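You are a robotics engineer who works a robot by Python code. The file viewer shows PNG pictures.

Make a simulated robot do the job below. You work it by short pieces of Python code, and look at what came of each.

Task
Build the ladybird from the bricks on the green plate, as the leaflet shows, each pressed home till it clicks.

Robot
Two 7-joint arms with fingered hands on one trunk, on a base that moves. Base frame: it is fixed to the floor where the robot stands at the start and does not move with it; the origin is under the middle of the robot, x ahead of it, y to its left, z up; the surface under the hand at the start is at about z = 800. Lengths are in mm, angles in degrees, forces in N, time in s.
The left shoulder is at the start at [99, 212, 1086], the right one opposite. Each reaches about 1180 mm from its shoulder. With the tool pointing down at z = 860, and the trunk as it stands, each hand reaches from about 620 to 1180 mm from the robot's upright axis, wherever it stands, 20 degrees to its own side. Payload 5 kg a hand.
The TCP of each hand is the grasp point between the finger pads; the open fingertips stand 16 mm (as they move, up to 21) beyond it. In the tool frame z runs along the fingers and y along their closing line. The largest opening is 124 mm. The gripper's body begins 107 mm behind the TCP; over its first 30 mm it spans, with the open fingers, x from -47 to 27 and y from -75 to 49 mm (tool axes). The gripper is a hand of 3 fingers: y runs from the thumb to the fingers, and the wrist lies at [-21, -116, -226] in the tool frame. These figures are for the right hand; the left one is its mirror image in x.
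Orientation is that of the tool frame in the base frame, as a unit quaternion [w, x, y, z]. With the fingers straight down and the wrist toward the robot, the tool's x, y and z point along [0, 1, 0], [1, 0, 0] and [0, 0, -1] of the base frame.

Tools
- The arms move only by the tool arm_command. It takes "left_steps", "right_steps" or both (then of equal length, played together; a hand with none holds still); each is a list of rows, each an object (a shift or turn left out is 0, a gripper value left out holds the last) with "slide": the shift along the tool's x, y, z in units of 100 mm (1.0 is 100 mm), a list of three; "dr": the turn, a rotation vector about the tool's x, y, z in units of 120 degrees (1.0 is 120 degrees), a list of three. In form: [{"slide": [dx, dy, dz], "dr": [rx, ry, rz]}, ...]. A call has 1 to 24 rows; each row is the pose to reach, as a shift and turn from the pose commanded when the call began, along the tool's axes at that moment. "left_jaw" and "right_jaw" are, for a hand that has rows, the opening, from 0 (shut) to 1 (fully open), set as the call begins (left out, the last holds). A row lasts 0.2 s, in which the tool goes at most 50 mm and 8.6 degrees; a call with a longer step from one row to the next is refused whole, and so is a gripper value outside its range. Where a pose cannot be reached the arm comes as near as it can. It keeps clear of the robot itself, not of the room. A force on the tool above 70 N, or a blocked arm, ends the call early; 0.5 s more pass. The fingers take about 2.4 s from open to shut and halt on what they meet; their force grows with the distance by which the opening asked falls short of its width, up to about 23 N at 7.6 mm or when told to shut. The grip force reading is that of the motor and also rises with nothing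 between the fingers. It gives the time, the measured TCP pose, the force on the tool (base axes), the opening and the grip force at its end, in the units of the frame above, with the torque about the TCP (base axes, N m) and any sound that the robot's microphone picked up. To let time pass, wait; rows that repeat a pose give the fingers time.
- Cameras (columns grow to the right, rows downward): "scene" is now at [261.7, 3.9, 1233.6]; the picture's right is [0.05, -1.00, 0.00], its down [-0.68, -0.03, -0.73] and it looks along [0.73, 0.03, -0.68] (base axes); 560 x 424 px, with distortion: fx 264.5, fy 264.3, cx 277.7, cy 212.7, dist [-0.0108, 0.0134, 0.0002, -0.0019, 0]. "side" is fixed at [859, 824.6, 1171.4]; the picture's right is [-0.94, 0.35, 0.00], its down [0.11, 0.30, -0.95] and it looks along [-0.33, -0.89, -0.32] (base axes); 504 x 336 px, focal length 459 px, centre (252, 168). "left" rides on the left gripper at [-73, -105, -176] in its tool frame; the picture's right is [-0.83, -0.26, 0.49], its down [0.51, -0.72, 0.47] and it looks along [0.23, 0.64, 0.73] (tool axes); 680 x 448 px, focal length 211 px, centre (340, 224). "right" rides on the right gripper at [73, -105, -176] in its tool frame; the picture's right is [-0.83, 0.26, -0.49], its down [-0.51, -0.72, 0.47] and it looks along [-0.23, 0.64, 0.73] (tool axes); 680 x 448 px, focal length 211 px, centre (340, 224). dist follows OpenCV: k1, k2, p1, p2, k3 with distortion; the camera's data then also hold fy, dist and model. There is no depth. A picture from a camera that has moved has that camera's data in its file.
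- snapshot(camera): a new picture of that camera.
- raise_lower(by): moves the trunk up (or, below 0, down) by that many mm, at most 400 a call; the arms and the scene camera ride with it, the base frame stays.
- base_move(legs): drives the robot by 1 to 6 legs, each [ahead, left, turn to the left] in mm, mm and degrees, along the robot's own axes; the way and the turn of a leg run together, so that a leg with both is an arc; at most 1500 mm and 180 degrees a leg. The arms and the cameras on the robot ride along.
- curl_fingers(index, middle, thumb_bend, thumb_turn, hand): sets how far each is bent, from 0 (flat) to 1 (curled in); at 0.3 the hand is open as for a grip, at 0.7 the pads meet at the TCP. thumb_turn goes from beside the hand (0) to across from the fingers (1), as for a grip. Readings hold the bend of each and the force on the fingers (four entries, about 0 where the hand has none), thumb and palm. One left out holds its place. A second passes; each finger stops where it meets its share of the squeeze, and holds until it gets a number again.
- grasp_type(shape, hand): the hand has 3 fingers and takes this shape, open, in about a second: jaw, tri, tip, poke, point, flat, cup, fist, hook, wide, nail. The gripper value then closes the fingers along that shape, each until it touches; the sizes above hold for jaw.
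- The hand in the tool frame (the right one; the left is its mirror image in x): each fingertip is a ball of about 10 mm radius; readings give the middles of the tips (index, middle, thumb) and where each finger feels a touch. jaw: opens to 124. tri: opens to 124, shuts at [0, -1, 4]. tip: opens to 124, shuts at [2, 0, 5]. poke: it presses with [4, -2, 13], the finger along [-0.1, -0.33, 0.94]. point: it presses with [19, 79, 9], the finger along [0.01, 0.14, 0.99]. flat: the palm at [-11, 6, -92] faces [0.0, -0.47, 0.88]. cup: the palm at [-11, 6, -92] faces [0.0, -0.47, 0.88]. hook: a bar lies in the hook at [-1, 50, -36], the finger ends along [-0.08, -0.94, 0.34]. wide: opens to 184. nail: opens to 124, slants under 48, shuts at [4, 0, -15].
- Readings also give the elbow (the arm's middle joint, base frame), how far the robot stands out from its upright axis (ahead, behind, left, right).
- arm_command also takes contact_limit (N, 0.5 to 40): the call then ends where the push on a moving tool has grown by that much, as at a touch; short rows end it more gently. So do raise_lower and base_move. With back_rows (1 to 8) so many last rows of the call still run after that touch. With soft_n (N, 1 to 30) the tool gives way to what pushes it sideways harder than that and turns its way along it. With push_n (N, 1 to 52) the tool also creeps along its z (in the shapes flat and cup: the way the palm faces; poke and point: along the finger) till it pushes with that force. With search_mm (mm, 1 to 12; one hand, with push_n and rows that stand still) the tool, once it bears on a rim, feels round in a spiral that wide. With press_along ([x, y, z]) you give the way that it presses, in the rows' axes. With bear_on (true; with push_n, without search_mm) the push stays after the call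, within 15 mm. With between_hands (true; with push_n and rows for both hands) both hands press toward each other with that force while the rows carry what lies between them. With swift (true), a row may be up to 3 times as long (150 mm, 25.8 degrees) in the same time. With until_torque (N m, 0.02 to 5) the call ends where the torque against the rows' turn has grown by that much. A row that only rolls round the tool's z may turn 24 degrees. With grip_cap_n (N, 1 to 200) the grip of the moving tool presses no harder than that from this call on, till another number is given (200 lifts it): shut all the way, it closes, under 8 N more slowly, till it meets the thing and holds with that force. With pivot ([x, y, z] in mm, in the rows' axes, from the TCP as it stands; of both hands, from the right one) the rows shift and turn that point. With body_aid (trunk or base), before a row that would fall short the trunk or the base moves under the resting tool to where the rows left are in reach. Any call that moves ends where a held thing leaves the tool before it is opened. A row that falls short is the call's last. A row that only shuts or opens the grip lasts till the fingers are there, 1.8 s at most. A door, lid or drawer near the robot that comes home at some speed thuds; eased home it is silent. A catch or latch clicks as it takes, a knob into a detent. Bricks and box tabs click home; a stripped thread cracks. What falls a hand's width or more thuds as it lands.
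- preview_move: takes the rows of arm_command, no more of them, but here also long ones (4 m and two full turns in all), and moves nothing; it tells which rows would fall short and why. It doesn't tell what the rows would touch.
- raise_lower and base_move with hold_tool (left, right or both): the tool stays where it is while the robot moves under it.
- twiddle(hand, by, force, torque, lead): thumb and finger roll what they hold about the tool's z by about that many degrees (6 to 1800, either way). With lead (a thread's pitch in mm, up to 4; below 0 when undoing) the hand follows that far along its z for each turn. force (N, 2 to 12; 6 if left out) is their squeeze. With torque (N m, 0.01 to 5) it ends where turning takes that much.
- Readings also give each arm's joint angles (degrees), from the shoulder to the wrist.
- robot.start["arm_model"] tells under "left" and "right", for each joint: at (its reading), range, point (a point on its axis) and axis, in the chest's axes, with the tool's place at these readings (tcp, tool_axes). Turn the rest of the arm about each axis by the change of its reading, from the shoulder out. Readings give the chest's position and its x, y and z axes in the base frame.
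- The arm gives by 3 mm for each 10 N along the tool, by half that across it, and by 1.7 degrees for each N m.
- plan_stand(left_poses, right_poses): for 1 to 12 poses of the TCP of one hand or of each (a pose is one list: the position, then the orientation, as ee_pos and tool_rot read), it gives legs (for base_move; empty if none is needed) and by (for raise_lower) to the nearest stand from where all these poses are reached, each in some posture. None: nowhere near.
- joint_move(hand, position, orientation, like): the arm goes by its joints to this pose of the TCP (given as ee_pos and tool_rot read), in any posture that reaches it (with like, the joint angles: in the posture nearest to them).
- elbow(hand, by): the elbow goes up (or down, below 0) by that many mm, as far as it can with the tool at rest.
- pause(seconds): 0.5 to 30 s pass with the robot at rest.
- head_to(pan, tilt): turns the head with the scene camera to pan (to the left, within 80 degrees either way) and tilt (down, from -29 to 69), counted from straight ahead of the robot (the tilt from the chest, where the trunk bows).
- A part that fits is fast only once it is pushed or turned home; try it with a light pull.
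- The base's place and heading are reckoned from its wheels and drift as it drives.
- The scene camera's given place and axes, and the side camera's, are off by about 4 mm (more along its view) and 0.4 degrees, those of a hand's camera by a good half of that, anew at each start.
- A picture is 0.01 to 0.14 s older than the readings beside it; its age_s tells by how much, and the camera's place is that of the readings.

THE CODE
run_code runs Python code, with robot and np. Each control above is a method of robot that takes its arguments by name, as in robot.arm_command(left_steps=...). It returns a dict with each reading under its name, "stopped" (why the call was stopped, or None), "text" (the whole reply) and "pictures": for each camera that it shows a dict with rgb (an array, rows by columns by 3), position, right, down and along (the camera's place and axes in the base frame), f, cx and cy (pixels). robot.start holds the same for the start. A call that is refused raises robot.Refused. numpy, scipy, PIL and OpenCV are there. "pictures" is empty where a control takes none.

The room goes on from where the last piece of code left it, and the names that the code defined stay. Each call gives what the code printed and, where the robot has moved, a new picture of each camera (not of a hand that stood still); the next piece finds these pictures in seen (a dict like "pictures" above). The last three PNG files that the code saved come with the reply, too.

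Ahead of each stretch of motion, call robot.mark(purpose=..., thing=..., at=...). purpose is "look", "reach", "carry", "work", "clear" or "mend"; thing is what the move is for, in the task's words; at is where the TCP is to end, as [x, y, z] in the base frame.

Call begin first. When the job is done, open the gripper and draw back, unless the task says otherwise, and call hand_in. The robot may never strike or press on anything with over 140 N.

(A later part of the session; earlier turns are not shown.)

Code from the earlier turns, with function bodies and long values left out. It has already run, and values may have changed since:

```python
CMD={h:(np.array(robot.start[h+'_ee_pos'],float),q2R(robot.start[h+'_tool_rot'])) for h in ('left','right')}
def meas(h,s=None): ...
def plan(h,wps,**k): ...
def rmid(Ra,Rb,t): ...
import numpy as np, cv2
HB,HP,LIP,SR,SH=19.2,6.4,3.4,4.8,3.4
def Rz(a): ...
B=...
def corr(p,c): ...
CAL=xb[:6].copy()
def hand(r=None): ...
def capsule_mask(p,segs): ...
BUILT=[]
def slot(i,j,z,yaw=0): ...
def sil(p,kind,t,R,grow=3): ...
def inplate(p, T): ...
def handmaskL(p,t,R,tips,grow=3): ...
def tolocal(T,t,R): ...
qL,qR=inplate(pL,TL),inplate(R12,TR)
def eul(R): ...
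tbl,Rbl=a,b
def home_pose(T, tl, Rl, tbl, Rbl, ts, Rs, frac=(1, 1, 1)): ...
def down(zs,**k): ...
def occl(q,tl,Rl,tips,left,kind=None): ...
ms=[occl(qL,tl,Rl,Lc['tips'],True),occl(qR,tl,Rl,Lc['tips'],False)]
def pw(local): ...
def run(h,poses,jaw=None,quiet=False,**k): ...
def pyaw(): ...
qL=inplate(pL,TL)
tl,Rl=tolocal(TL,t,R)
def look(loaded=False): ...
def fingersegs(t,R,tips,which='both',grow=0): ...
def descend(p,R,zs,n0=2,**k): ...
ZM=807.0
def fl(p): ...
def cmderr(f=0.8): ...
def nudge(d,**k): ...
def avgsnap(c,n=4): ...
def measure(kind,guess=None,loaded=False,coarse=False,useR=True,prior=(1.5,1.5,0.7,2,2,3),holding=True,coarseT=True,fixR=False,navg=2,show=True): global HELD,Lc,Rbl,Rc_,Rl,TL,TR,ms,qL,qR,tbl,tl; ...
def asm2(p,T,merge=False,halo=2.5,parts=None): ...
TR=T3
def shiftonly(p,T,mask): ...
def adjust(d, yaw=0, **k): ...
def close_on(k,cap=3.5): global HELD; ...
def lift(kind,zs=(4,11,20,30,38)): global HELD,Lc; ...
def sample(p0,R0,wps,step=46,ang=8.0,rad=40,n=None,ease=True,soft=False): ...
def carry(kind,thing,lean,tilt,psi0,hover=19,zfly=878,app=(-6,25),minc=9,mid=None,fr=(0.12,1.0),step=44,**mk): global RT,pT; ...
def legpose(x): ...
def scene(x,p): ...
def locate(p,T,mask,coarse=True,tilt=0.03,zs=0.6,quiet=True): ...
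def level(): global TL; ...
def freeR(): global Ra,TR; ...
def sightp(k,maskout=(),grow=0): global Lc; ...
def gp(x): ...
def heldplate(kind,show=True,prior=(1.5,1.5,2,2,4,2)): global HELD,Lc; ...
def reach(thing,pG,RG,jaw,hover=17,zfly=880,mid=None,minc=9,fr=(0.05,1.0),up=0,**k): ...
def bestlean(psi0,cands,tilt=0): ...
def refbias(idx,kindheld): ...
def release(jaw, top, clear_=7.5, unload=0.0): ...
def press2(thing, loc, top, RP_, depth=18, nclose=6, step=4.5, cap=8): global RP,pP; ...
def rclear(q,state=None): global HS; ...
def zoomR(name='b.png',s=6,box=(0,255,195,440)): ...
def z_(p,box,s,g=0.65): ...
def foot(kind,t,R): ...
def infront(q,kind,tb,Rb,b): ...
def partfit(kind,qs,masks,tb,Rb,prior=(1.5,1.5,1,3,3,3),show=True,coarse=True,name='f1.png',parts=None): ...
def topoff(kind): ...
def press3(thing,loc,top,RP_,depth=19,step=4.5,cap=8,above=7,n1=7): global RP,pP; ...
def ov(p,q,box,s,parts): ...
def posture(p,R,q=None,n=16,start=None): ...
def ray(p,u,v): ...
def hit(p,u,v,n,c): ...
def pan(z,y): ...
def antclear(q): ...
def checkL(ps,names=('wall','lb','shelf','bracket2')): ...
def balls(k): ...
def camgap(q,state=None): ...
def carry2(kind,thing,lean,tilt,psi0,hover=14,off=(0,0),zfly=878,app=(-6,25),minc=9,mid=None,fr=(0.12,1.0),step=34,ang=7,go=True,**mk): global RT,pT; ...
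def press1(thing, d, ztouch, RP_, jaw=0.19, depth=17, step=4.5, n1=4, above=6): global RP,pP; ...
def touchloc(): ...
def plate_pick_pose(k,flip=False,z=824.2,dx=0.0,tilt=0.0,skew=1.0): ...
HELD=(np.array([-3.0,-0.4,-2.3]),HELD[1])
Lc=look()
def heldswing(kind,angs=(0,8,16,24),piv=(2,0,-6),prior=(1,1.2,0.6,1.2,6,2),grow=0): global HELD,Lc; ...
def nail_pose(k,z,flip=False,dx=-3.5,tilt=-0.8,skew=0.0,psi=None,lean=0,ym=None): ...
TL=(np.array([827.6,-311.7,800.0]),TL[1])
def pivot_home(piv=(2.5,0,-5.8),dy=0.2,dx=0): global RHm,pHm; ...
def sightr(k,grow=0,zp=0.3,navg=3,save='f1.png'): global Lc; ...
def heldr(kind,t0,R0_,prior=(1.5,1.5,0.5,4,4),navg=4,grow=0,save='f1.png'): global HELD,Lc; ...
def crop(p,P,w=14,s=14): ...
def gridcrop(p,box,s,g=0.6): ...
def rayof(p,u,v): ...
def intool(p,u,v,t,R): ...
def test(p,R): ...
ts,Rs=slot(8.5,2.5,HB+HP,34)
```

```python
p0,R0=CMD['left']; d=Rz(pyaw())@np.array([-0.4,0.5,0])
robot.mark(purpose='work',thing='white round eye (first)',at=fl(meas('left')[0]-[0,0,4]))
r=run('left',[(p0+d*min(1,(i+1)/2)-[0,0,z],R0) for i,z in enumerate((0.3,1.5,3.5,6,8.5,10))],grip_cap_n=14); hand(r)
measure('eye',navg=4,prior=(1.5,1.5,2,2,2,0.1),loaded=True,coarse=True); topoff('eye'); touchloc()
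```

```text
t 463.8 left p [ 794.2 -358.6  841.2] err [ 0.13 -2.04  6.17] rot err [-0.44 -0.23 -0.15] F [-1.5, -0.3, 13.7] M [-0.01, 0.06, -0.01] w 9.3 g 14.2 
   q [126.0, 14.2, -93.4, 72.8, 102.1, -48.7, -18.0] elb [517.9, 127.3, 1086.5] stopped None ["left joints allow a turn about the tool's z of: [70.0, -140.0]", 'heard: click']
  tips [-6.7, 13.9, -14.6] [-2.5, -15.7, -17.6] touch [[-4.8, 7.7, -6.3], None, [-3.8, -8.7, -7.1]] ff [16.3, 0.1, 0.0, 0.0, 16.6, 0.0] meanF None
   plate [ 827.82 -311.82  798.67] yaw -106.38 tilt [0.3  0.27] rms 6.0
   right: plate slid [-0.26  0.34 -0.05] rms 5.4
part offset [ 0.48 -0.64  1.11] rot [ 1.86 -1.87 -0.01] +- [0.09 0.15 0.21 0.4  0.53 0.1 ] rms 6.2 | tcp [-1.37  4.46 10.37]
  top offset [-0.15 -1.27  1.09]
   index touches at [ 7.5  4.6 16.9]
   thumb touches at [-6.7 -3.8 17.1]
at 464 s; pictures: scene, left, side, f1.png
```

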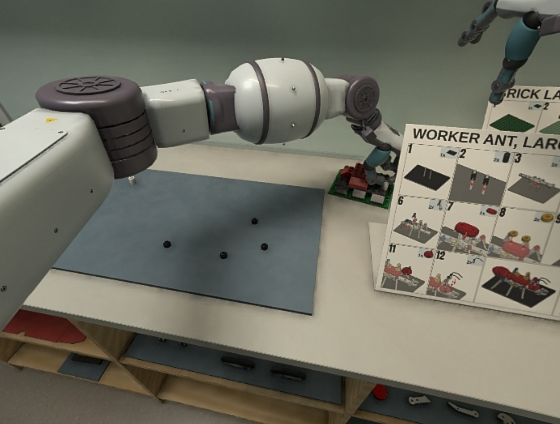

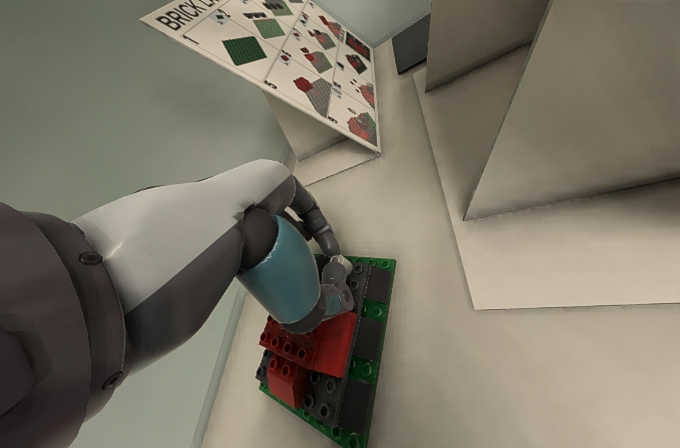

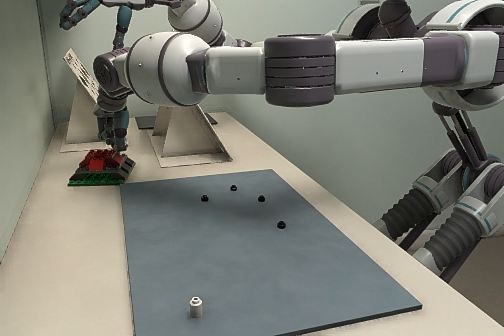

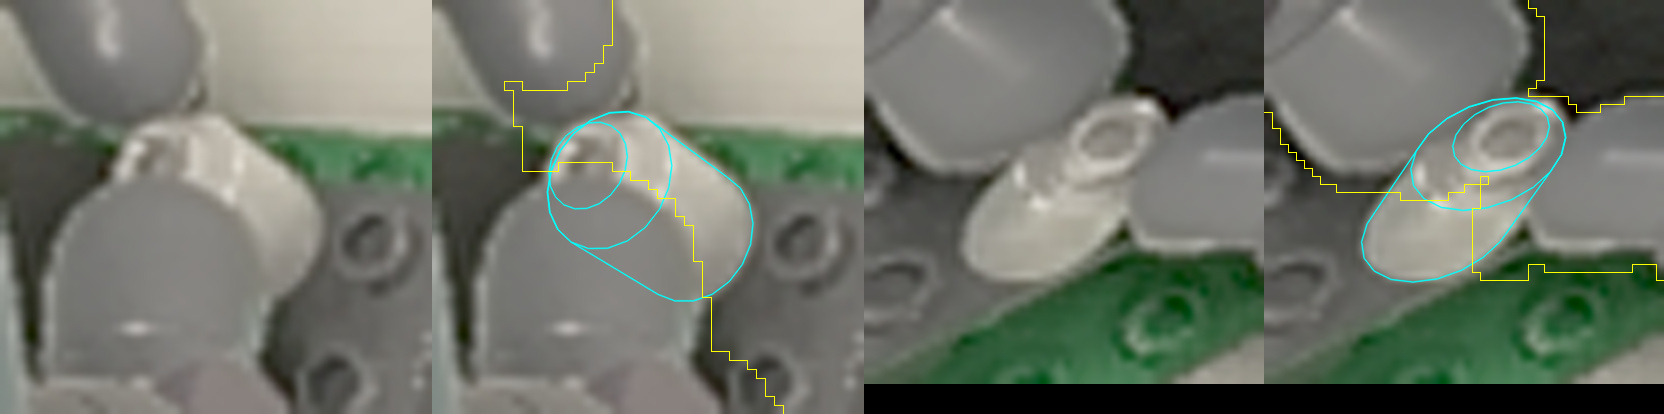

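```python
BUILT.append(('eye',ts.copy(),Rs.copy()))
p0,R0=CMD['left']; pm=meas('left')[0]
robot.mark(purpose='clear',thing='white round eye (first)',at=fl(pm+[0,0,25]))
r=run('left',[(np.r_[p0[:2],pm[2]-2],R0),(np.r_[p0[:2],pm[2]+0.3],R0)])
p0,R0=CMD['left']
r=run('left',[(p0,R0),(p0+[0,0,0.5],R0),(p0+[0,0,8],R0),(p0+[0,0,24],R0)],jaw=0.17); hand(r)
pG,RG=nail_pose('eye1',816.9,psi=-62,dx=-4,ym=-0.8)
p0,R0=CMD['left']; d=pG-p0
ps=plan('left',[(np.r_[p0[:2]+0.08*d[:2],888],rmid(R0,RG,0.0),30),(np.r_[pG[:2]-0.07*d[:2],868],RG,30),(pG+[0,0,21],RG)],soft=True,step=42,ang=7)
c=checkL(ps)
if c>9 and len(ps)<=24 and not r['stopped']:
    robot.mark(purpose='reach',thing='white round eye (second)',at=fl(pG))
    r=run('left',ps,jaw=0.22); hand(r); sightr('eye1')
```

```text
t 464.5 left p [ 794.4 -358.4  841.5] err [ 0.33 -1.84  0.  ] rot err [-0.1  -0.17 -0.04] F [-1.1, -0.3, 4.7] M [0.03, -0.01, 0.01] w 8.9 g 14.0 
   q [126.1, 14.3, -93.3, 73.0, 102.1, -49.0, -17.9] elb [520.6, 126.5, 1089.3] stopped None ["left joints allow a turn about the tool's z of: [70.0, -140.0]"]
t 467.2 left p [ 794.3 -357.2  864.1] err [ 0.23 -0.64 -1.4 ] rot err [ 0.01 -0.15  0.07] F [0.2, 0.7, 0.5] M [0.0, 0.01, -0.03] w 20.7 g 0.0 
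   q [127.1, 14.3, -92.1, 73.1, 102.2, -50.6, -17.4] elb [519.1, 127.1, 1095.5] stopped None ["left joints allow a turn about the tool's z of: [70.0, -130.0]"]
  tips [-5.3, 20.3, -13.8] [-2.8, -21.6, -15.8] touch None ff [0.1, 0.0, 0.0, 0.1, 0.0, 0.0] meanF None
20 rows {'lb': (138, 5), 'wall': (143, 8), 'shelf': (187, 14), 'bracket2': (164, 10), 'ant': (23, 9)} right arm 133 elbow z 1071 q [121.  66. -86.  73. 121. -68. -61.] q6max 68 ikerr 0.1
t 471.7 left p [754.3 326.5 837.2] err [-0.59 -1.96 -0.7 ] rot err [ 0.12 -0.12  0.13] F [0.6, -0.1, 0.2] M [0.04, -0.02, -0.02] w 25.9 g 0.0 
   q [122.0, 66.1, -87.1, 73.9, 121.0, -67.7, -60.9] elb [274.2, 468.4, 1074.9] stopped None ["left joints allow a turn about the tool's z of: [110.0, -220.0]"]
  tips [-5.1, 22.7, -13.3] [-3.2, -24.7, -16.0] touch None ff [0.0, 0.1, 0.0, 0.0, 0.1, 0.0] meanF None
eye1 [754.   327.79 806.71] +- [0.16 0.11 0.25] was [751.  327.4] rms 5.1 tool-cmd [-0.65 -1.32 -0.78] in tool [ 0.02 -1.11 30.39]
at 472 s; pictures: scene, left, side, f1.png
```

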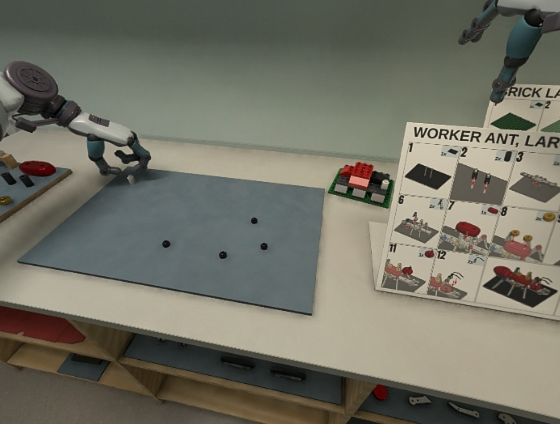

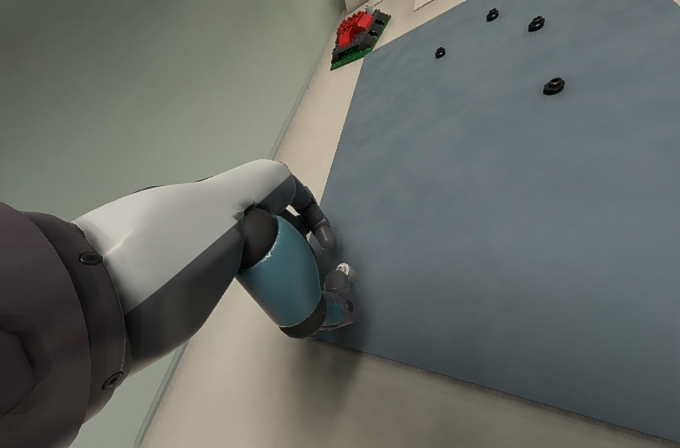

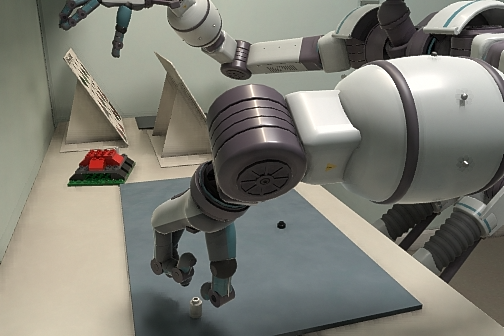

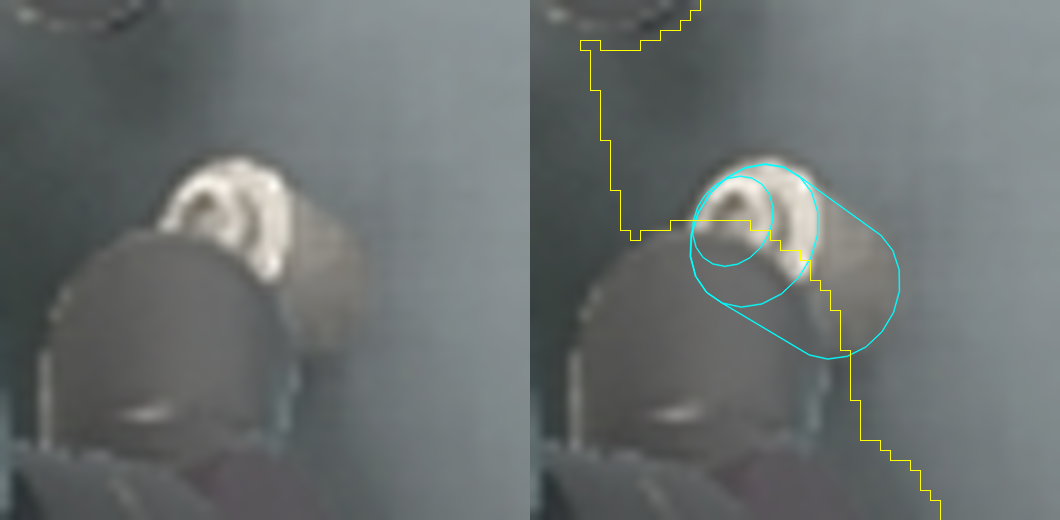

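```python
pG,RG=nail_pose('eye1',817.3,psi=-62,dx=-4.3,ym=0.2)
r=descend(pG-cmderr(0.7),RG,[15,9,4,1,0],jaw=0.14); sightr('eye1')
```

```text
t 473.1 left p [756.1 330.3 818.3] err [-2.09 -0.55  0.45] rot err [ 0.12 -0.12  0.02] F [0.5, -0.4, -0.3] M [0.0, -0.02, 0.02] w 17.0 g 0.1 
   q [120.2, 65.5, -86.8, 72.7, 121.1, -66.8, -62.3] elb [275.5, 466.0, 1066.0] stopped None ["left joints allow a turn about the tool's z of: [110.0, -220.0]"]
  tips [-5.1, 18.3, -13.8] [-3.5, -20.3, -17.2] touch None ff [0.0, 0.0, 0.0, 0.0, 0.0, 0.0] meanF None
  above target [-2.09 -0.55  0.45]
eye1 [752.36 328.93 807.01] +- [0.18 0.1  0.24] was [754.  327.8] rms 5.6 tool-cmd [-1.53 -0.41  0.14] in tool [-4.53 -0.83 10.96]
at 473 s; pictures: scene, left, side, f1.png
```

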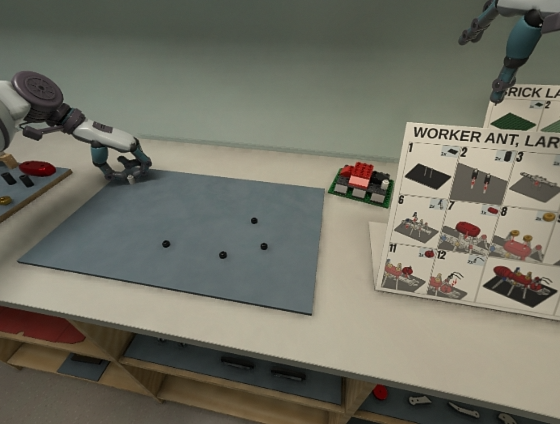

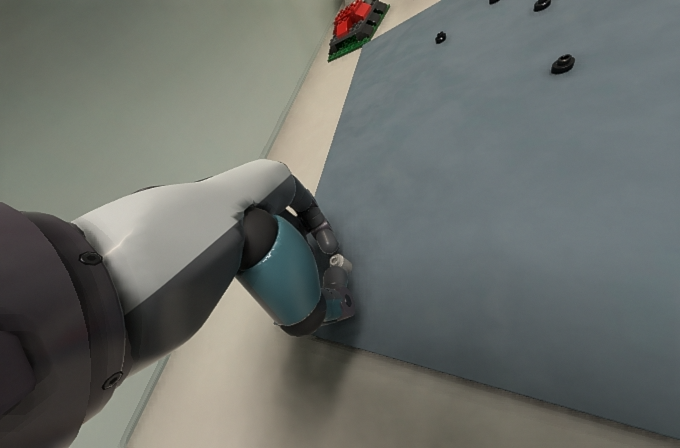

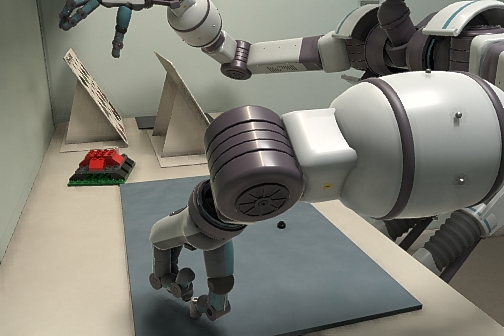

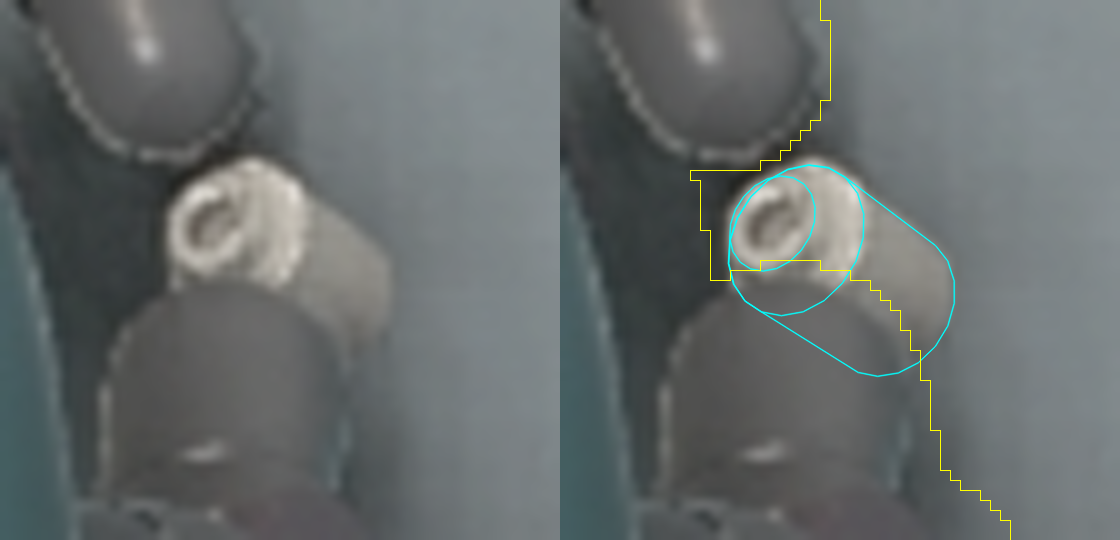

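```python
p0,R0=CMD['left']; p1=p0+R0@np.array([0,0,1.3])
r=run('left',[(p1,R0),(p1,R0),(p1,R0)],jaw=0.0,grip_cap_n=3.5); hand(r)
heldr('eye',np.r_[B['eye1'][1:3],ZM+0.2],Rz(-62)); H0=HELD
```

```text
t 474.1 left p [756.5 330.  816.8] err [-1.7  -0.83  0.25] rot err [ 0.12 -0.12  0.02] F [0.3, 0.6, -0.1] M [0.02, 0.01, 0.06] w 10.1 g 3.6 
   q [120.1, 65.5, -86.7, 72.7, 121.1, -66.7, -62.3] elb [275.2, 467.0, 1062.2] stopped None ["left joints allow a turn about the tool's z of: [110.0, -220.0]"]
  tips [-6.3, 13.8, -15.8] [-3.5, -15.9, -16.9] touch [[-4.2, 7.8, -8.9], None, [-3.7, -8.5, -8.8]] ff [2.1, 0.0, 0.0, 0.0, 1.9, 0.0] meanF [-0.03, -0.4, 0.95]
fit [-0.12 -0.66 -0.05 -3.58  1.47] +- [0.18 0.23 0.39 1.33 0.78] rms 5.1 | top in tool [-4.83 -1.8  -9.61] bottom [-4.38 -0.87  9.56] axis in world [-2.98  2.47]
at 474 s; pictures: scene, left, side, f1.png
```

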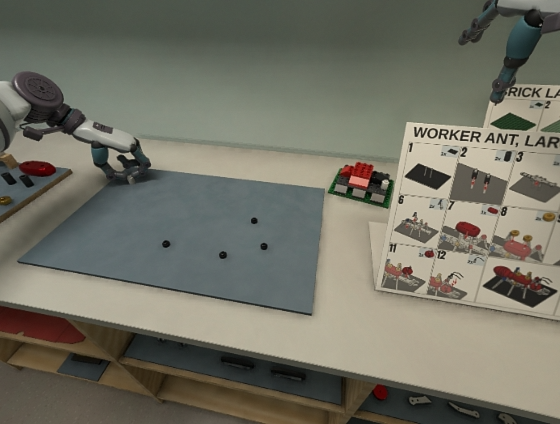

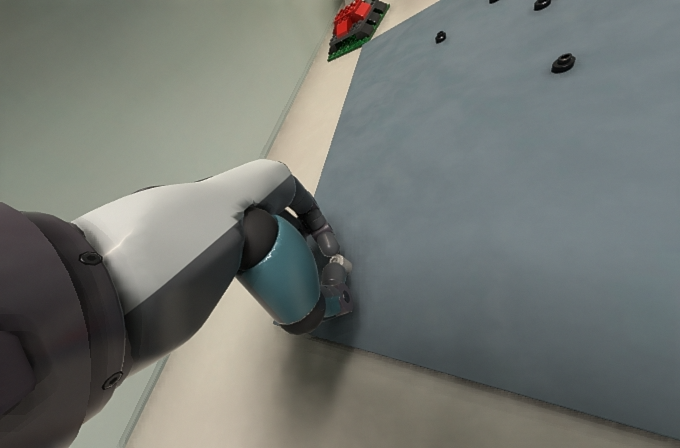

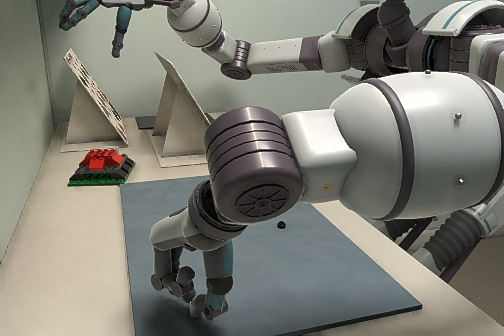

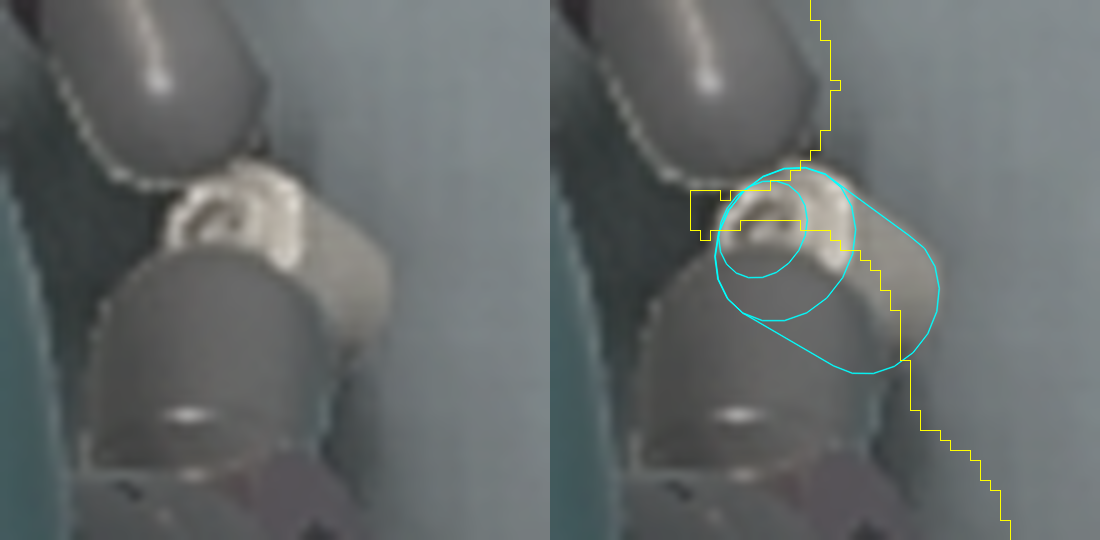

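```python
p0,R0=CMD['left']; t,R=look()['tool']; H0=(np.array([-4.4,-0.7,10.9]),R.T@Rz(-62))
ts,Rs=slot(8.5,5.5,HB+HP,62)
robot.mark(purpose='carry',thing='white round eye (second)',at=fl(pw(ts)+[0,0,13]))
r=run('left',[(p0+[0,0,z],R0) for z in (0.8,1.8,3,5,9,15)],grip_cap_n=5); hand(r)
t,R=look()['tool']; heldr('eye',t+R@H0[0],R@H0[1],prior=(1,1,0.8,2,2),navg=6)
```

```text
t 475.8 left p [756.9 330.3 832. ] err [-1.3  -0.53  0.45] rot err [ 0.15 -0.24  0.02] F [0.3, 0.0, -0.4] M [0.0, 0.01, -0.01] w 8.4 g 4.9 
   q [120.9, 65.7, -86.1, 72.9, 120.6, -67.8, -61.5] elb [275.5, 467.7, 1068.0] stopped None ["left joints allow a turn about the tool's z of: [110.0, -220.0]"]
  tips [-5.9, 12.7, -14.0] [-3.5, -15.9, -16.9] touch [[-5.4, 6.9, -7.1], None, [-5.1, -8.3, -6.7]] ff [3.3, 0.1, 0.0, 0.1, 3.4, 0.1] meanF None
fit [ 0.12 -0.6  -0.7   2.46 -4.45] +- [0.23 0.37 0.48 1.2  0.6 ] rms 5.7 | top in tool [-4.25 -1.03 -9.  ] bottom [-5.77 -2.12 10.11] axis in world [ 5.  -0.1]
at 476 s; pictures: scene, left, side, f1.png
```

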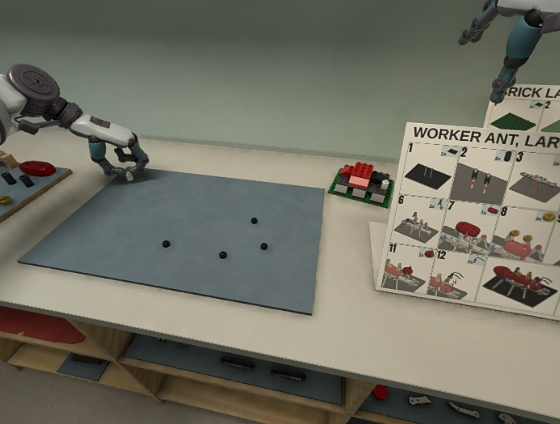

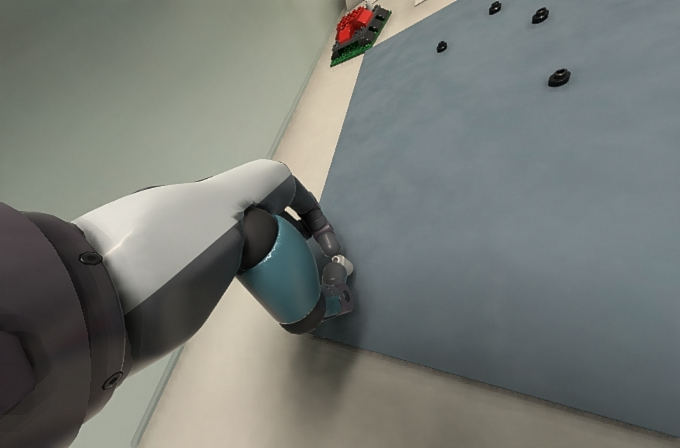

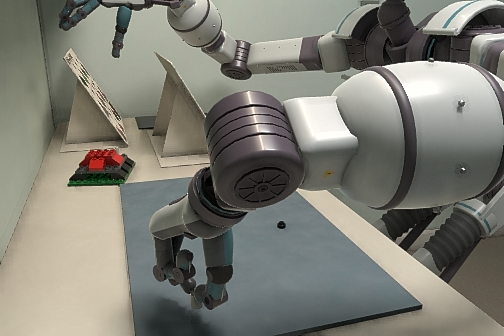

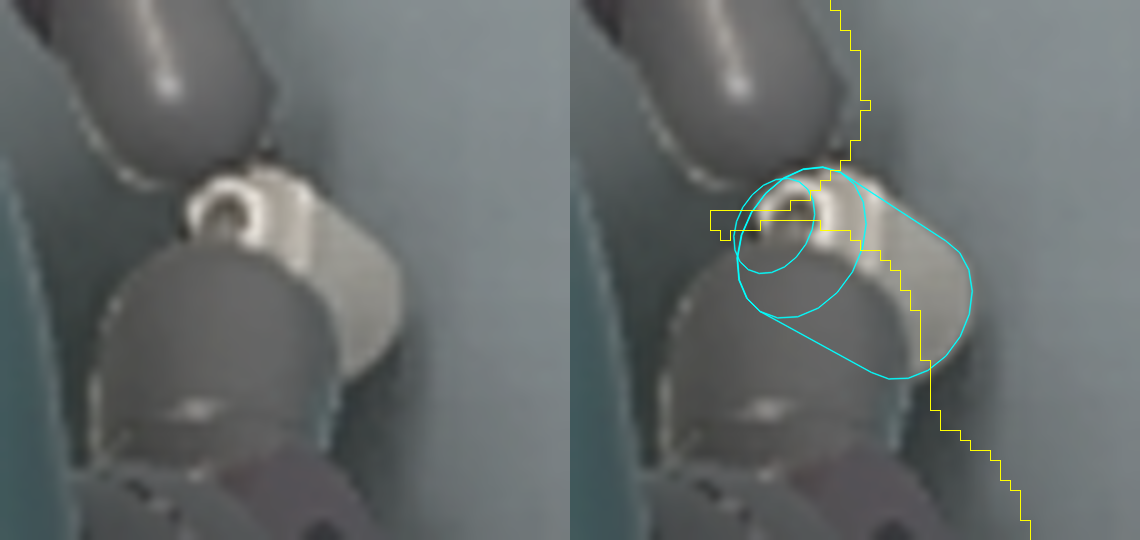

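```python
for x0 in (-6.0,-6.8):
    heldr('eye',t+R@np.array([x0,-0.9,10.9]),R@H0[1],prior=(1,1,0.6,2,2),navg=6)
L1=Lc['rgb'].copy()
```

```text
fit [ 0.56 -0.96 -0.31 -0.52  0.25] +- [0.18 0.33 0.46 0.77 0.55] rms 5.6 | top in tool [-5.4  -1.59 -8.61] bottom [-5.35 -1.68 10.59] axis in world [-0.54  0.31]
fit [ 1.48 -0.69 -0.01  0.13  0.18] +- [0.21 0.35 0.5  0.84 0.51] rms 5.6 | top in tool [-5.29 -1.32 -8.31] bottom [-5.26 -1.63 10.89] axis in world [-0.18 -0.23]
at 476 s; pictures: f1.png
```

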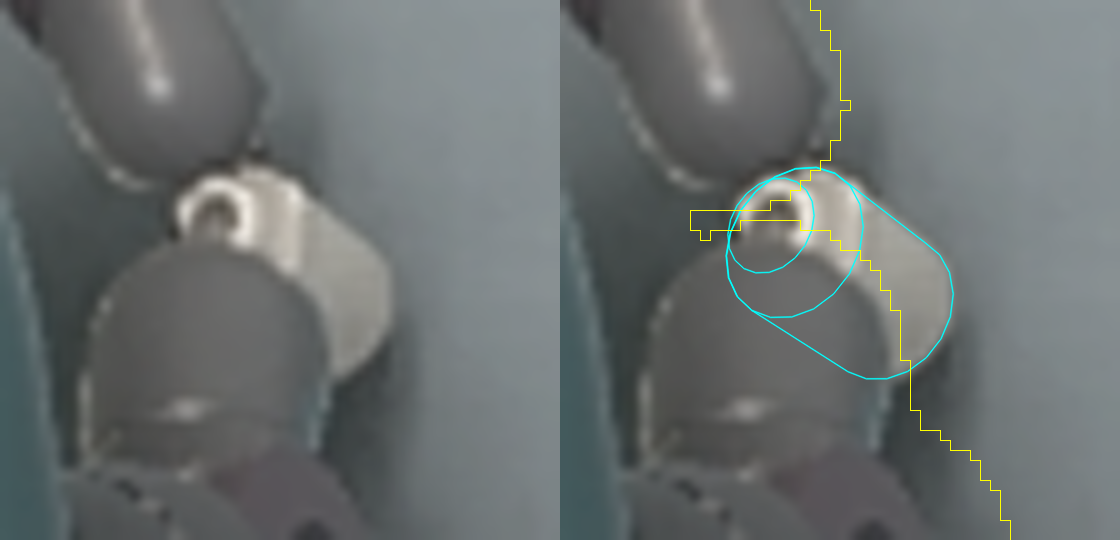

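```python
for h in (62,68,75):
    ts,Rs=slot(8.5,5.5,HB+HP,h)
    r=carry2('eye','white round eye (second)',0,-0.8,pyaw()+h,hover=21,off=(0,1.5),app=(8,24),zfly=888,fr=(0.05,0.95),step=39,go=False)
```

```text
target [ 839.79 -369.59  841.57] [-0.08  0.12 -0.  ]
22 rows {'lb': (124, 5), 'wall': (82, 2), 'shelf': (169, 12), 'bracket2': (154, 11), 'ant': (33, 9)} right arm 109 elbow z 1070 q [131.  10. -98.  71.  84. -49.  21.] q6max 68 ikerr 0.3
NOT RUN
target [ 839.48 -369.11  841.57] [-0.09  0.11 -0.  ]
22 rows {'lb': (127, 5), 'wall': (81, 5), 'shelf': (164, 12), 'bracket2': (160, 11), 'ant': (30, 9)} right arm 98 elbow z 1070 q [132.  10. -99.  72.  79. -50.  31.] q6max 68 ikerr 0.3
NOT RUN
target [ 839.05 -368.59  841.57] [-0.11  0.1  -0.  ]
22 rows {'lb': (131, 5), 'wall': (80, 5), 'shelf': (160, 12), 'bracket2': (163, 8), 'ant': (29, 9)} right arm 85 elbow z 1070 q [ 132.   10. -100.   74.   74.  -53.   41.] q6max 68 ikerr 0.3
NOT RUN
at 476 s; pictures: none, as the robot has not moved
```

```python
ts,Rs=slot(8.5,5.5,HB+HP,72)
r=carry2('eye','white round eye (second)',0,-0.8,pyaw()+72,hover=20,off=(0,1.5),app=(8,24),zfly=890,fr=(0.05,0.95),step=39,navg=4,coarse=True,prior=(1.5,1.5,1,2,2,0.1)); touchloc()
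```

```text
target [ 839.24 -368.81  841.57] [-0.1  0.1 -0. ]
22 rows {'lb': (130, 5), 'wall': (80, 5), 'shelf': (161, 12), 'bracket2': (161, 8), 'ant': (30, 9)} right arm 91 elbow z 1070 q [ 132.   10. -100.   73.   76.  -51.   37.] q6max 68 ikerr 0.3
t 480.7 left p [ 841.1 -369.9  861.1] err [ 0.42 -0.67 -0.47] rot err [0.   0.04 0.06] F [0.0, 0.1, 0.0] M [0.03, 0.0, 0.0] w 8.4 g 5.3 
   q [131.6, 9.6, -99.6, 72.7, 76.2, -51.3, 37.0] elb [520.2, 88.3, 1129.2] stopped None ["left joints allow a turn about the tool's z of: [80.0, -80.0]"]
  tips [-5.9, 12.7, -14.0] [-3.5, -15.9, -16.9] touch [[-5.0, 6.6, -7.2], None, [-5.3, -9.1, -6.9]] ff [3.2, 0.0, 0.1, 0.0, 3.1, 0.0] meanF None
   plate [ 826.74 -311.13  800.23] yaw -106.42 tilt [0.14 0.39] rms 6.0
   right: plate slid [-0.79 -1.1   0.08] rms 6.4
part offset [ 0.78  4.33 16.39] rot [0.34 0.45 0.09] +- [0.12 0.4  0.5  0.68 0.4  0.1 ] rms 7.0 | tcp [-3.63  6.54 28.57]
  top offset [ 0.93  4.22 16.39]
   index touches at [ 3.2 11.2 35.8]
   thumb touches at [-1.4 -3.8 35.3]
at 481 s; pictures: scene, left, side, f1.png
```

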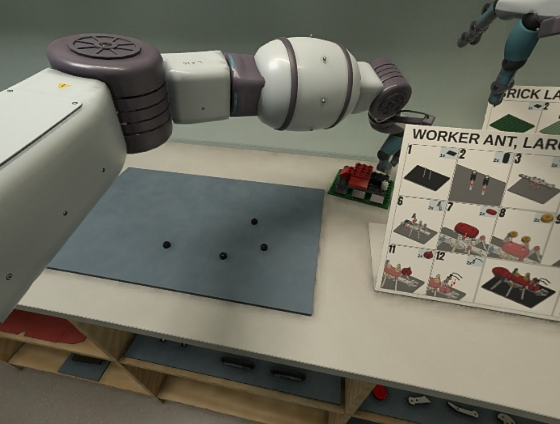

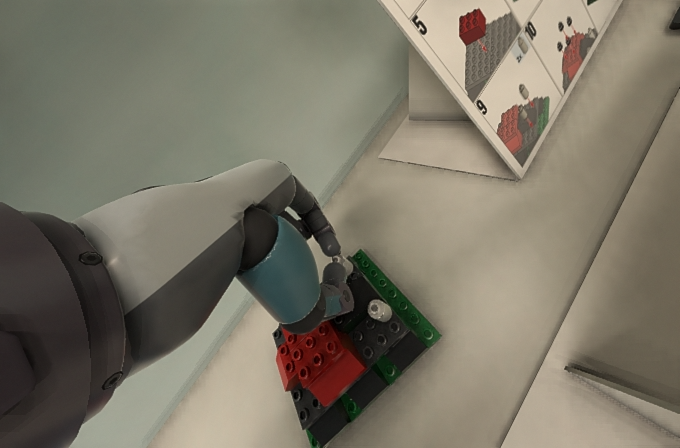

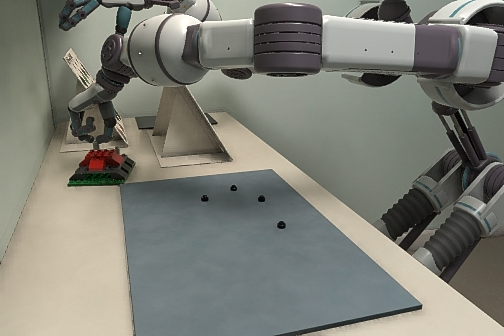

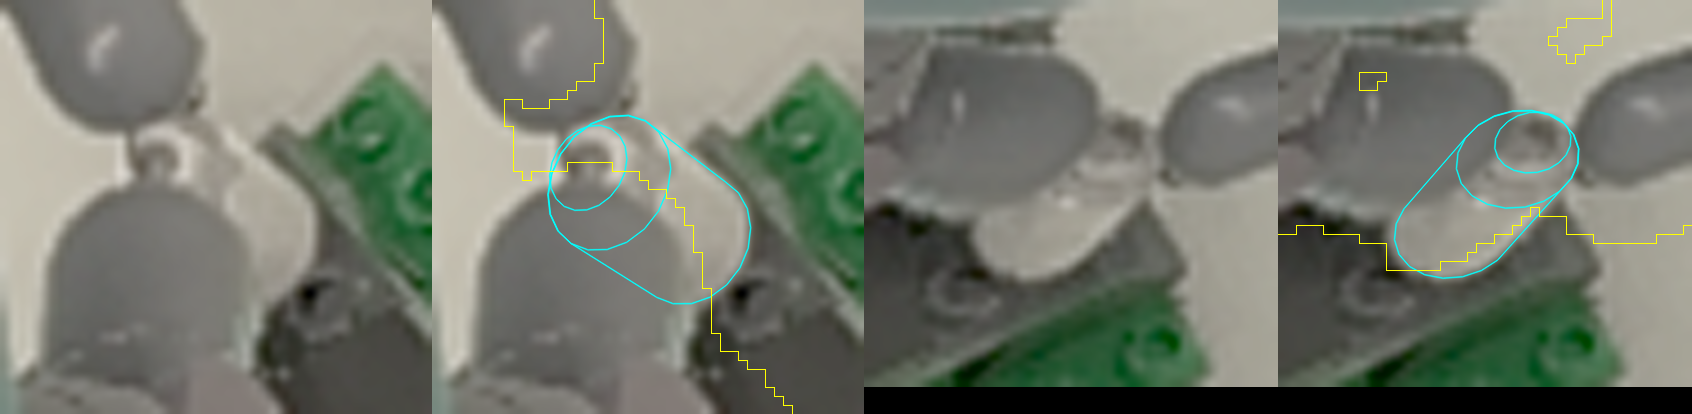

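```python
def nailsegs(t,R,tips,grow=0):
    ti,tt=np.array(tips[0]),np.array(tips[2]); W=lambda v:t+R@np.array(v,float)
    kt=tt+[3,-28,-11]; ki=ti+[0,13,0]; k2=ti+[-1,32,-23]
    return [(W(tt),W(kt),10+grow),(W(kt+[-5,0,0]),W(kt+[5,0,0]),13+grow),(W(kt),W((0,-50,-55)),14+grow),(W((0,-47,-58)),W((0,-35,-100)),21+grow),
            (W(ti),W(ki),9+grow),(W(ki),W(k2),11.5+grow),(W(k2),W((-8,25,-85)),15+grow),
            (W((14,42,-50)),W((12,-4,-56)),15+grow),(W((14,42,-50)),W((14,25,-90)),15+grow),(W((0,15,-95)),W((10,-60,-190)),42+grow)]
def refit(kind,prior=(1.5,1.5,1,2,2,0.1),grow=0.5,guess=None,coarse=True,holding=True):
    global tbl,Rbl,HELD,ms
    tips=Lc['tips']; ms=[occl(qL,tl,Rl,tips,True),capsule_mask(qR,nailsegs(tl,Rl,tips,grow))]
    g=guess or (tbl,Rbl)
    tbl,Rbl,s_,e=partfit(kind,[qL,qR],ms,g[0],g[1],prior=prior,coarse=coarse)
    if holding: HELD=(Rl.T@(tbl-tl),Rl.T@Rbl)
    print('part offset',tbl-ts,'rot',eul(Rbl@Rs.T),'+-',s_,'rms',round(e,1),'| tcp',tl-ts,'| in tool',Rl.T@(tbl-tl))
k,t_,R_=BUILT[15]
a,b,s_,e=partfit('eye',[qL,qR],[occl(qL,tl,Rl,Lc['tips'],True),capsule_mask(qR,nailsegs(tl,Rl,Lc['tips'],1))],t_,R_,prior=(1.5,1.5,1,0.3,0.3,0.1),name='a.png',parts=BUILT[:15]); print('ref eye',a-t_,eul(b@R_.T),s_)
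refit('eye',guess=(tl+Rl@np.array([-5.3,-1.6,10.8]),Rs))
```

```text
ref eye [ 0.4  -0.65  1.73] [ 0.13 -0.13  0.02] [0.08 0.12 0.27 0.2  0.18 0.1 ]
part offset [ 1.16  3.03 17.69] rot [-4.   -1.79  0.  ] +- [0.12 0.28 0.39 0.51 0.4  0.1 ] rms 6.9 | tcp [-3.63  6.54 28.57] | in tool [-5.72 -2.   10.81]
at 481 s; pictures: a.png, f1.png
```

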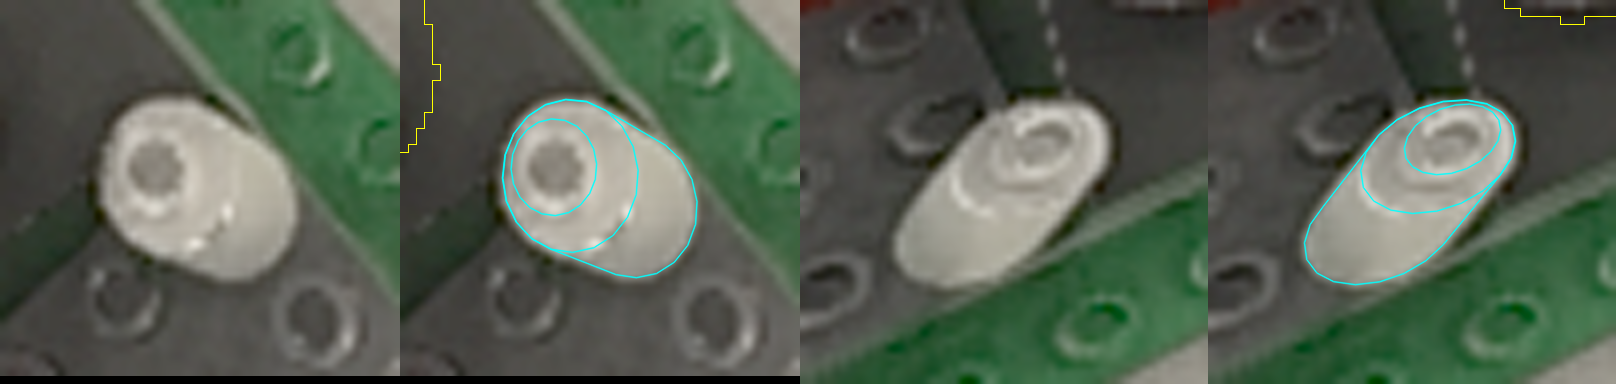

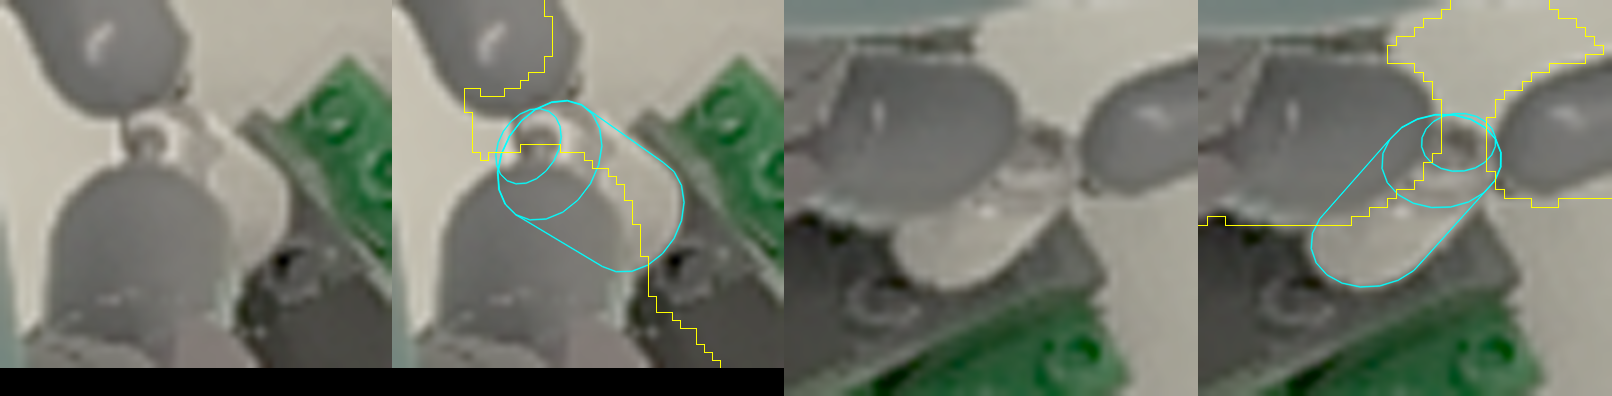

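```python
HE=(np.array([-5.5,-1.8,10.8]),Rl.T@Rs); HELD=HE
tbl,Rbl=tl+Rl@HE[0],Rs.copy(); print(tbl-ts)
pHm,RHm=home_pose(TL,tl,Rl,tbl,Rbl,ts+[0,0.5,0],Rs,frac=(0,0,0))
r=down([15.5,12,8.5,6.5])
def meas2(kind,H,prior=(1.2,1.2,0.25,1.2,1.2,0.1),navg=4,loaded=False,grow=0.5):
    global TL,TR,qL,qR,tl,Rl,Lc,Rc_
    level(); Lc=look(loaded); Lc['rgb']=avgsnap('left',navg)['rgb']; t,R=Lc['tool']; pL=corr(Lc,CAL); tips=Lc['tips']
    TL=locate(pL,TL,handmaskL(pL,t,R,tips)*sil(pL,kind,t+R@H[0],R@H[1],4),coarse=True)
    qL=inplate(pL,TL); tl,Rl=tolocal(TL,t,R); g=(tl+Rl@H[0],Rl@H[1]); print('by hand',g[0]-ts)
    Rc_=avgsnap('right',navg); q=inplate(Rc_,TR); m=capsule_mask(q,fingersegs(tl,Rl,tips,grow=4))*sil(q,kind,*g,5)
    TR=shiftonly(Rc_,TR,m); qR=inplate(Rc_,TR)
    refit(kind,prior=prior,guess=g,grow=grow,holding=False); touchloc()
meas2('eye',HE)
```

```text
[ 1.01  3.28 17.71]
t 481.8 left p [ 837.7 -369.1  850.2] err [-0.6  -1.63 -0.17] rot err [0.   0.04 0.06] F [0.4, -0.4, -0.1] M [-0.04, 0.02, 0.0] w 8.4 g 5.3 
   q [130.9, 9.8, -99.9, 73.4, 75.0, -50.8, 37.9] elb [521.8, 89.1, 1125.5] stopped None ["left joints allow a turn about the tool's z of: [80.0, -80.0]"]
  tips [-5.9, 12.7, -14.0] [-3.5, -15.9, -16.9] touch [[-5.5, 7.8, -7.0], None, [-4.7, -9.1, -7.5]] ff [3.3, 0.1, 0.0, 0.0, 3.1, 0.0] meanF None
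  above home [-0.6  -1.63  6.33]
   plate [ 826.82 -310.58  800.3 ] yaw -106.34 tilt [0.15 0.36] rms 5.9
by hand [ 1.19 -0.12  6.48]
   right: plate slid [ 0.09 -0.05  0.02] rms 6.9
part offset [1.15 0.45 6.21] rot [ 0.42  0.52 -0.09] +- [0.08 0.16 0.22 0.45 0.33 0.1 ] rms 6.7 | tcp [-3.45  3.14 17.34] | in tool [-5.29 -1.27 11.08]
   index touches at [ 4.2  8.8 24.4]
   thumb touches at [-1.8 -7.1 24.7]
at 482 s; pictures: scene, left, side, f1.png
```

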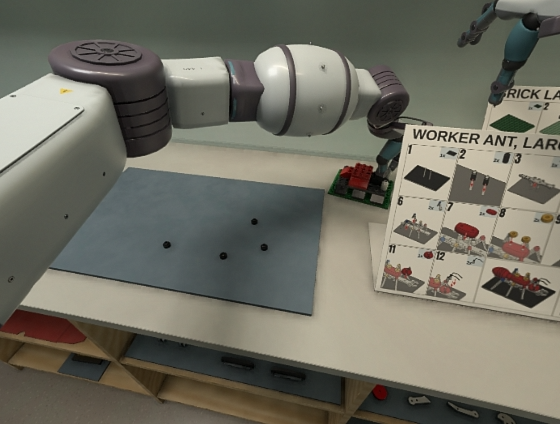

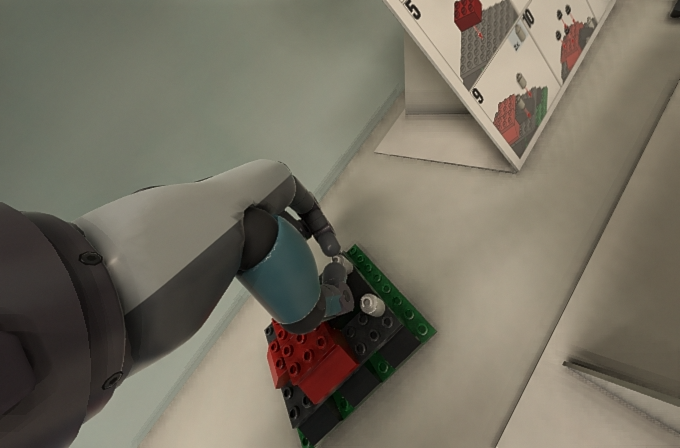

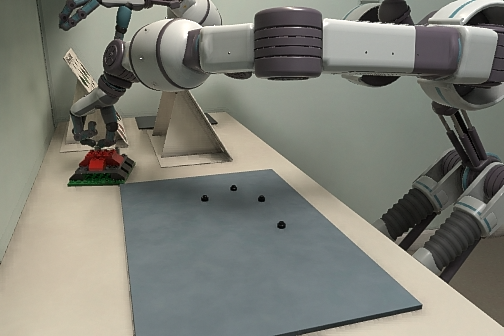

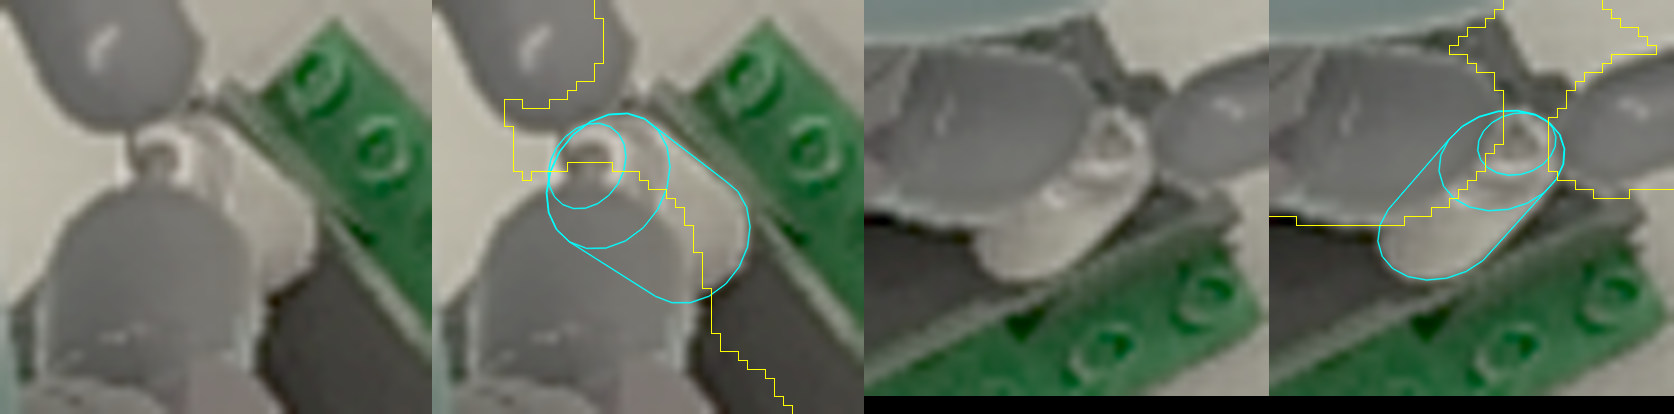

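```python
HE=(np.array([-5.4,-1.4,10.9]),HE[1])
pHm,RHm=home_pose(TL,tl,Rl,tbl,Rbl,ts+[0.1,0.1,0],Rs,frac=(0,0,0))
r=down([5.8,5.2]); meas2('eye',HE)
```

```text
t 482.5 left p [ 838.4 -368.8  848.7] err [ 0.14 -2.43 -0.66] rot err [0.   0.04 0.06] F [0.7, -0.4, 1.2] M [-0.02, 0.0, 0.02] w 8.3 g 4.9 
   q [130.8, 10.0, -99.9, 73.6, 74.8, -50.7, 37.9] elb [521.2, 90.1, 1122.6] stopped None ["left joints allow a turn about the tool's z of: [80.0, -80.0]"]
  tips [-5.9, 12.7, -14.0] [-3.5, -15.9, -16.9] touch [[-5.1, 7.2, -6.7], None, [-5.1, -8.5, -7.1]] ff [3.5, 0.1, 0.1, 0.0, 3.0, 0.1] meanF None
  above home [ 0.14 -2.43  4.54]
   plate [ 827.01 -311.28  800.43] yaw -106.57 tilt [0.19 0.32] rms 6.0
by hand [0.14 0.2  4.89]
   right: plate slid [ 0.07 -0.24 -0.17] rms 6.9
part offset [0.02 0.26 4.73] rot [0.47 0.26 0.09] +- [0.08 0.16 0.21 0.44 0.32 0.1 ] rms 6.7 | tcp [-4.54  3.02 15.85] | in tool [-5.27 -1.37 11.06]
   index touches at [ 2.5  8.2 22.6]
   thumb touches at [-2.3 -6.7 22.8]
at 483 s; pictures: scene, side, f1.png
```

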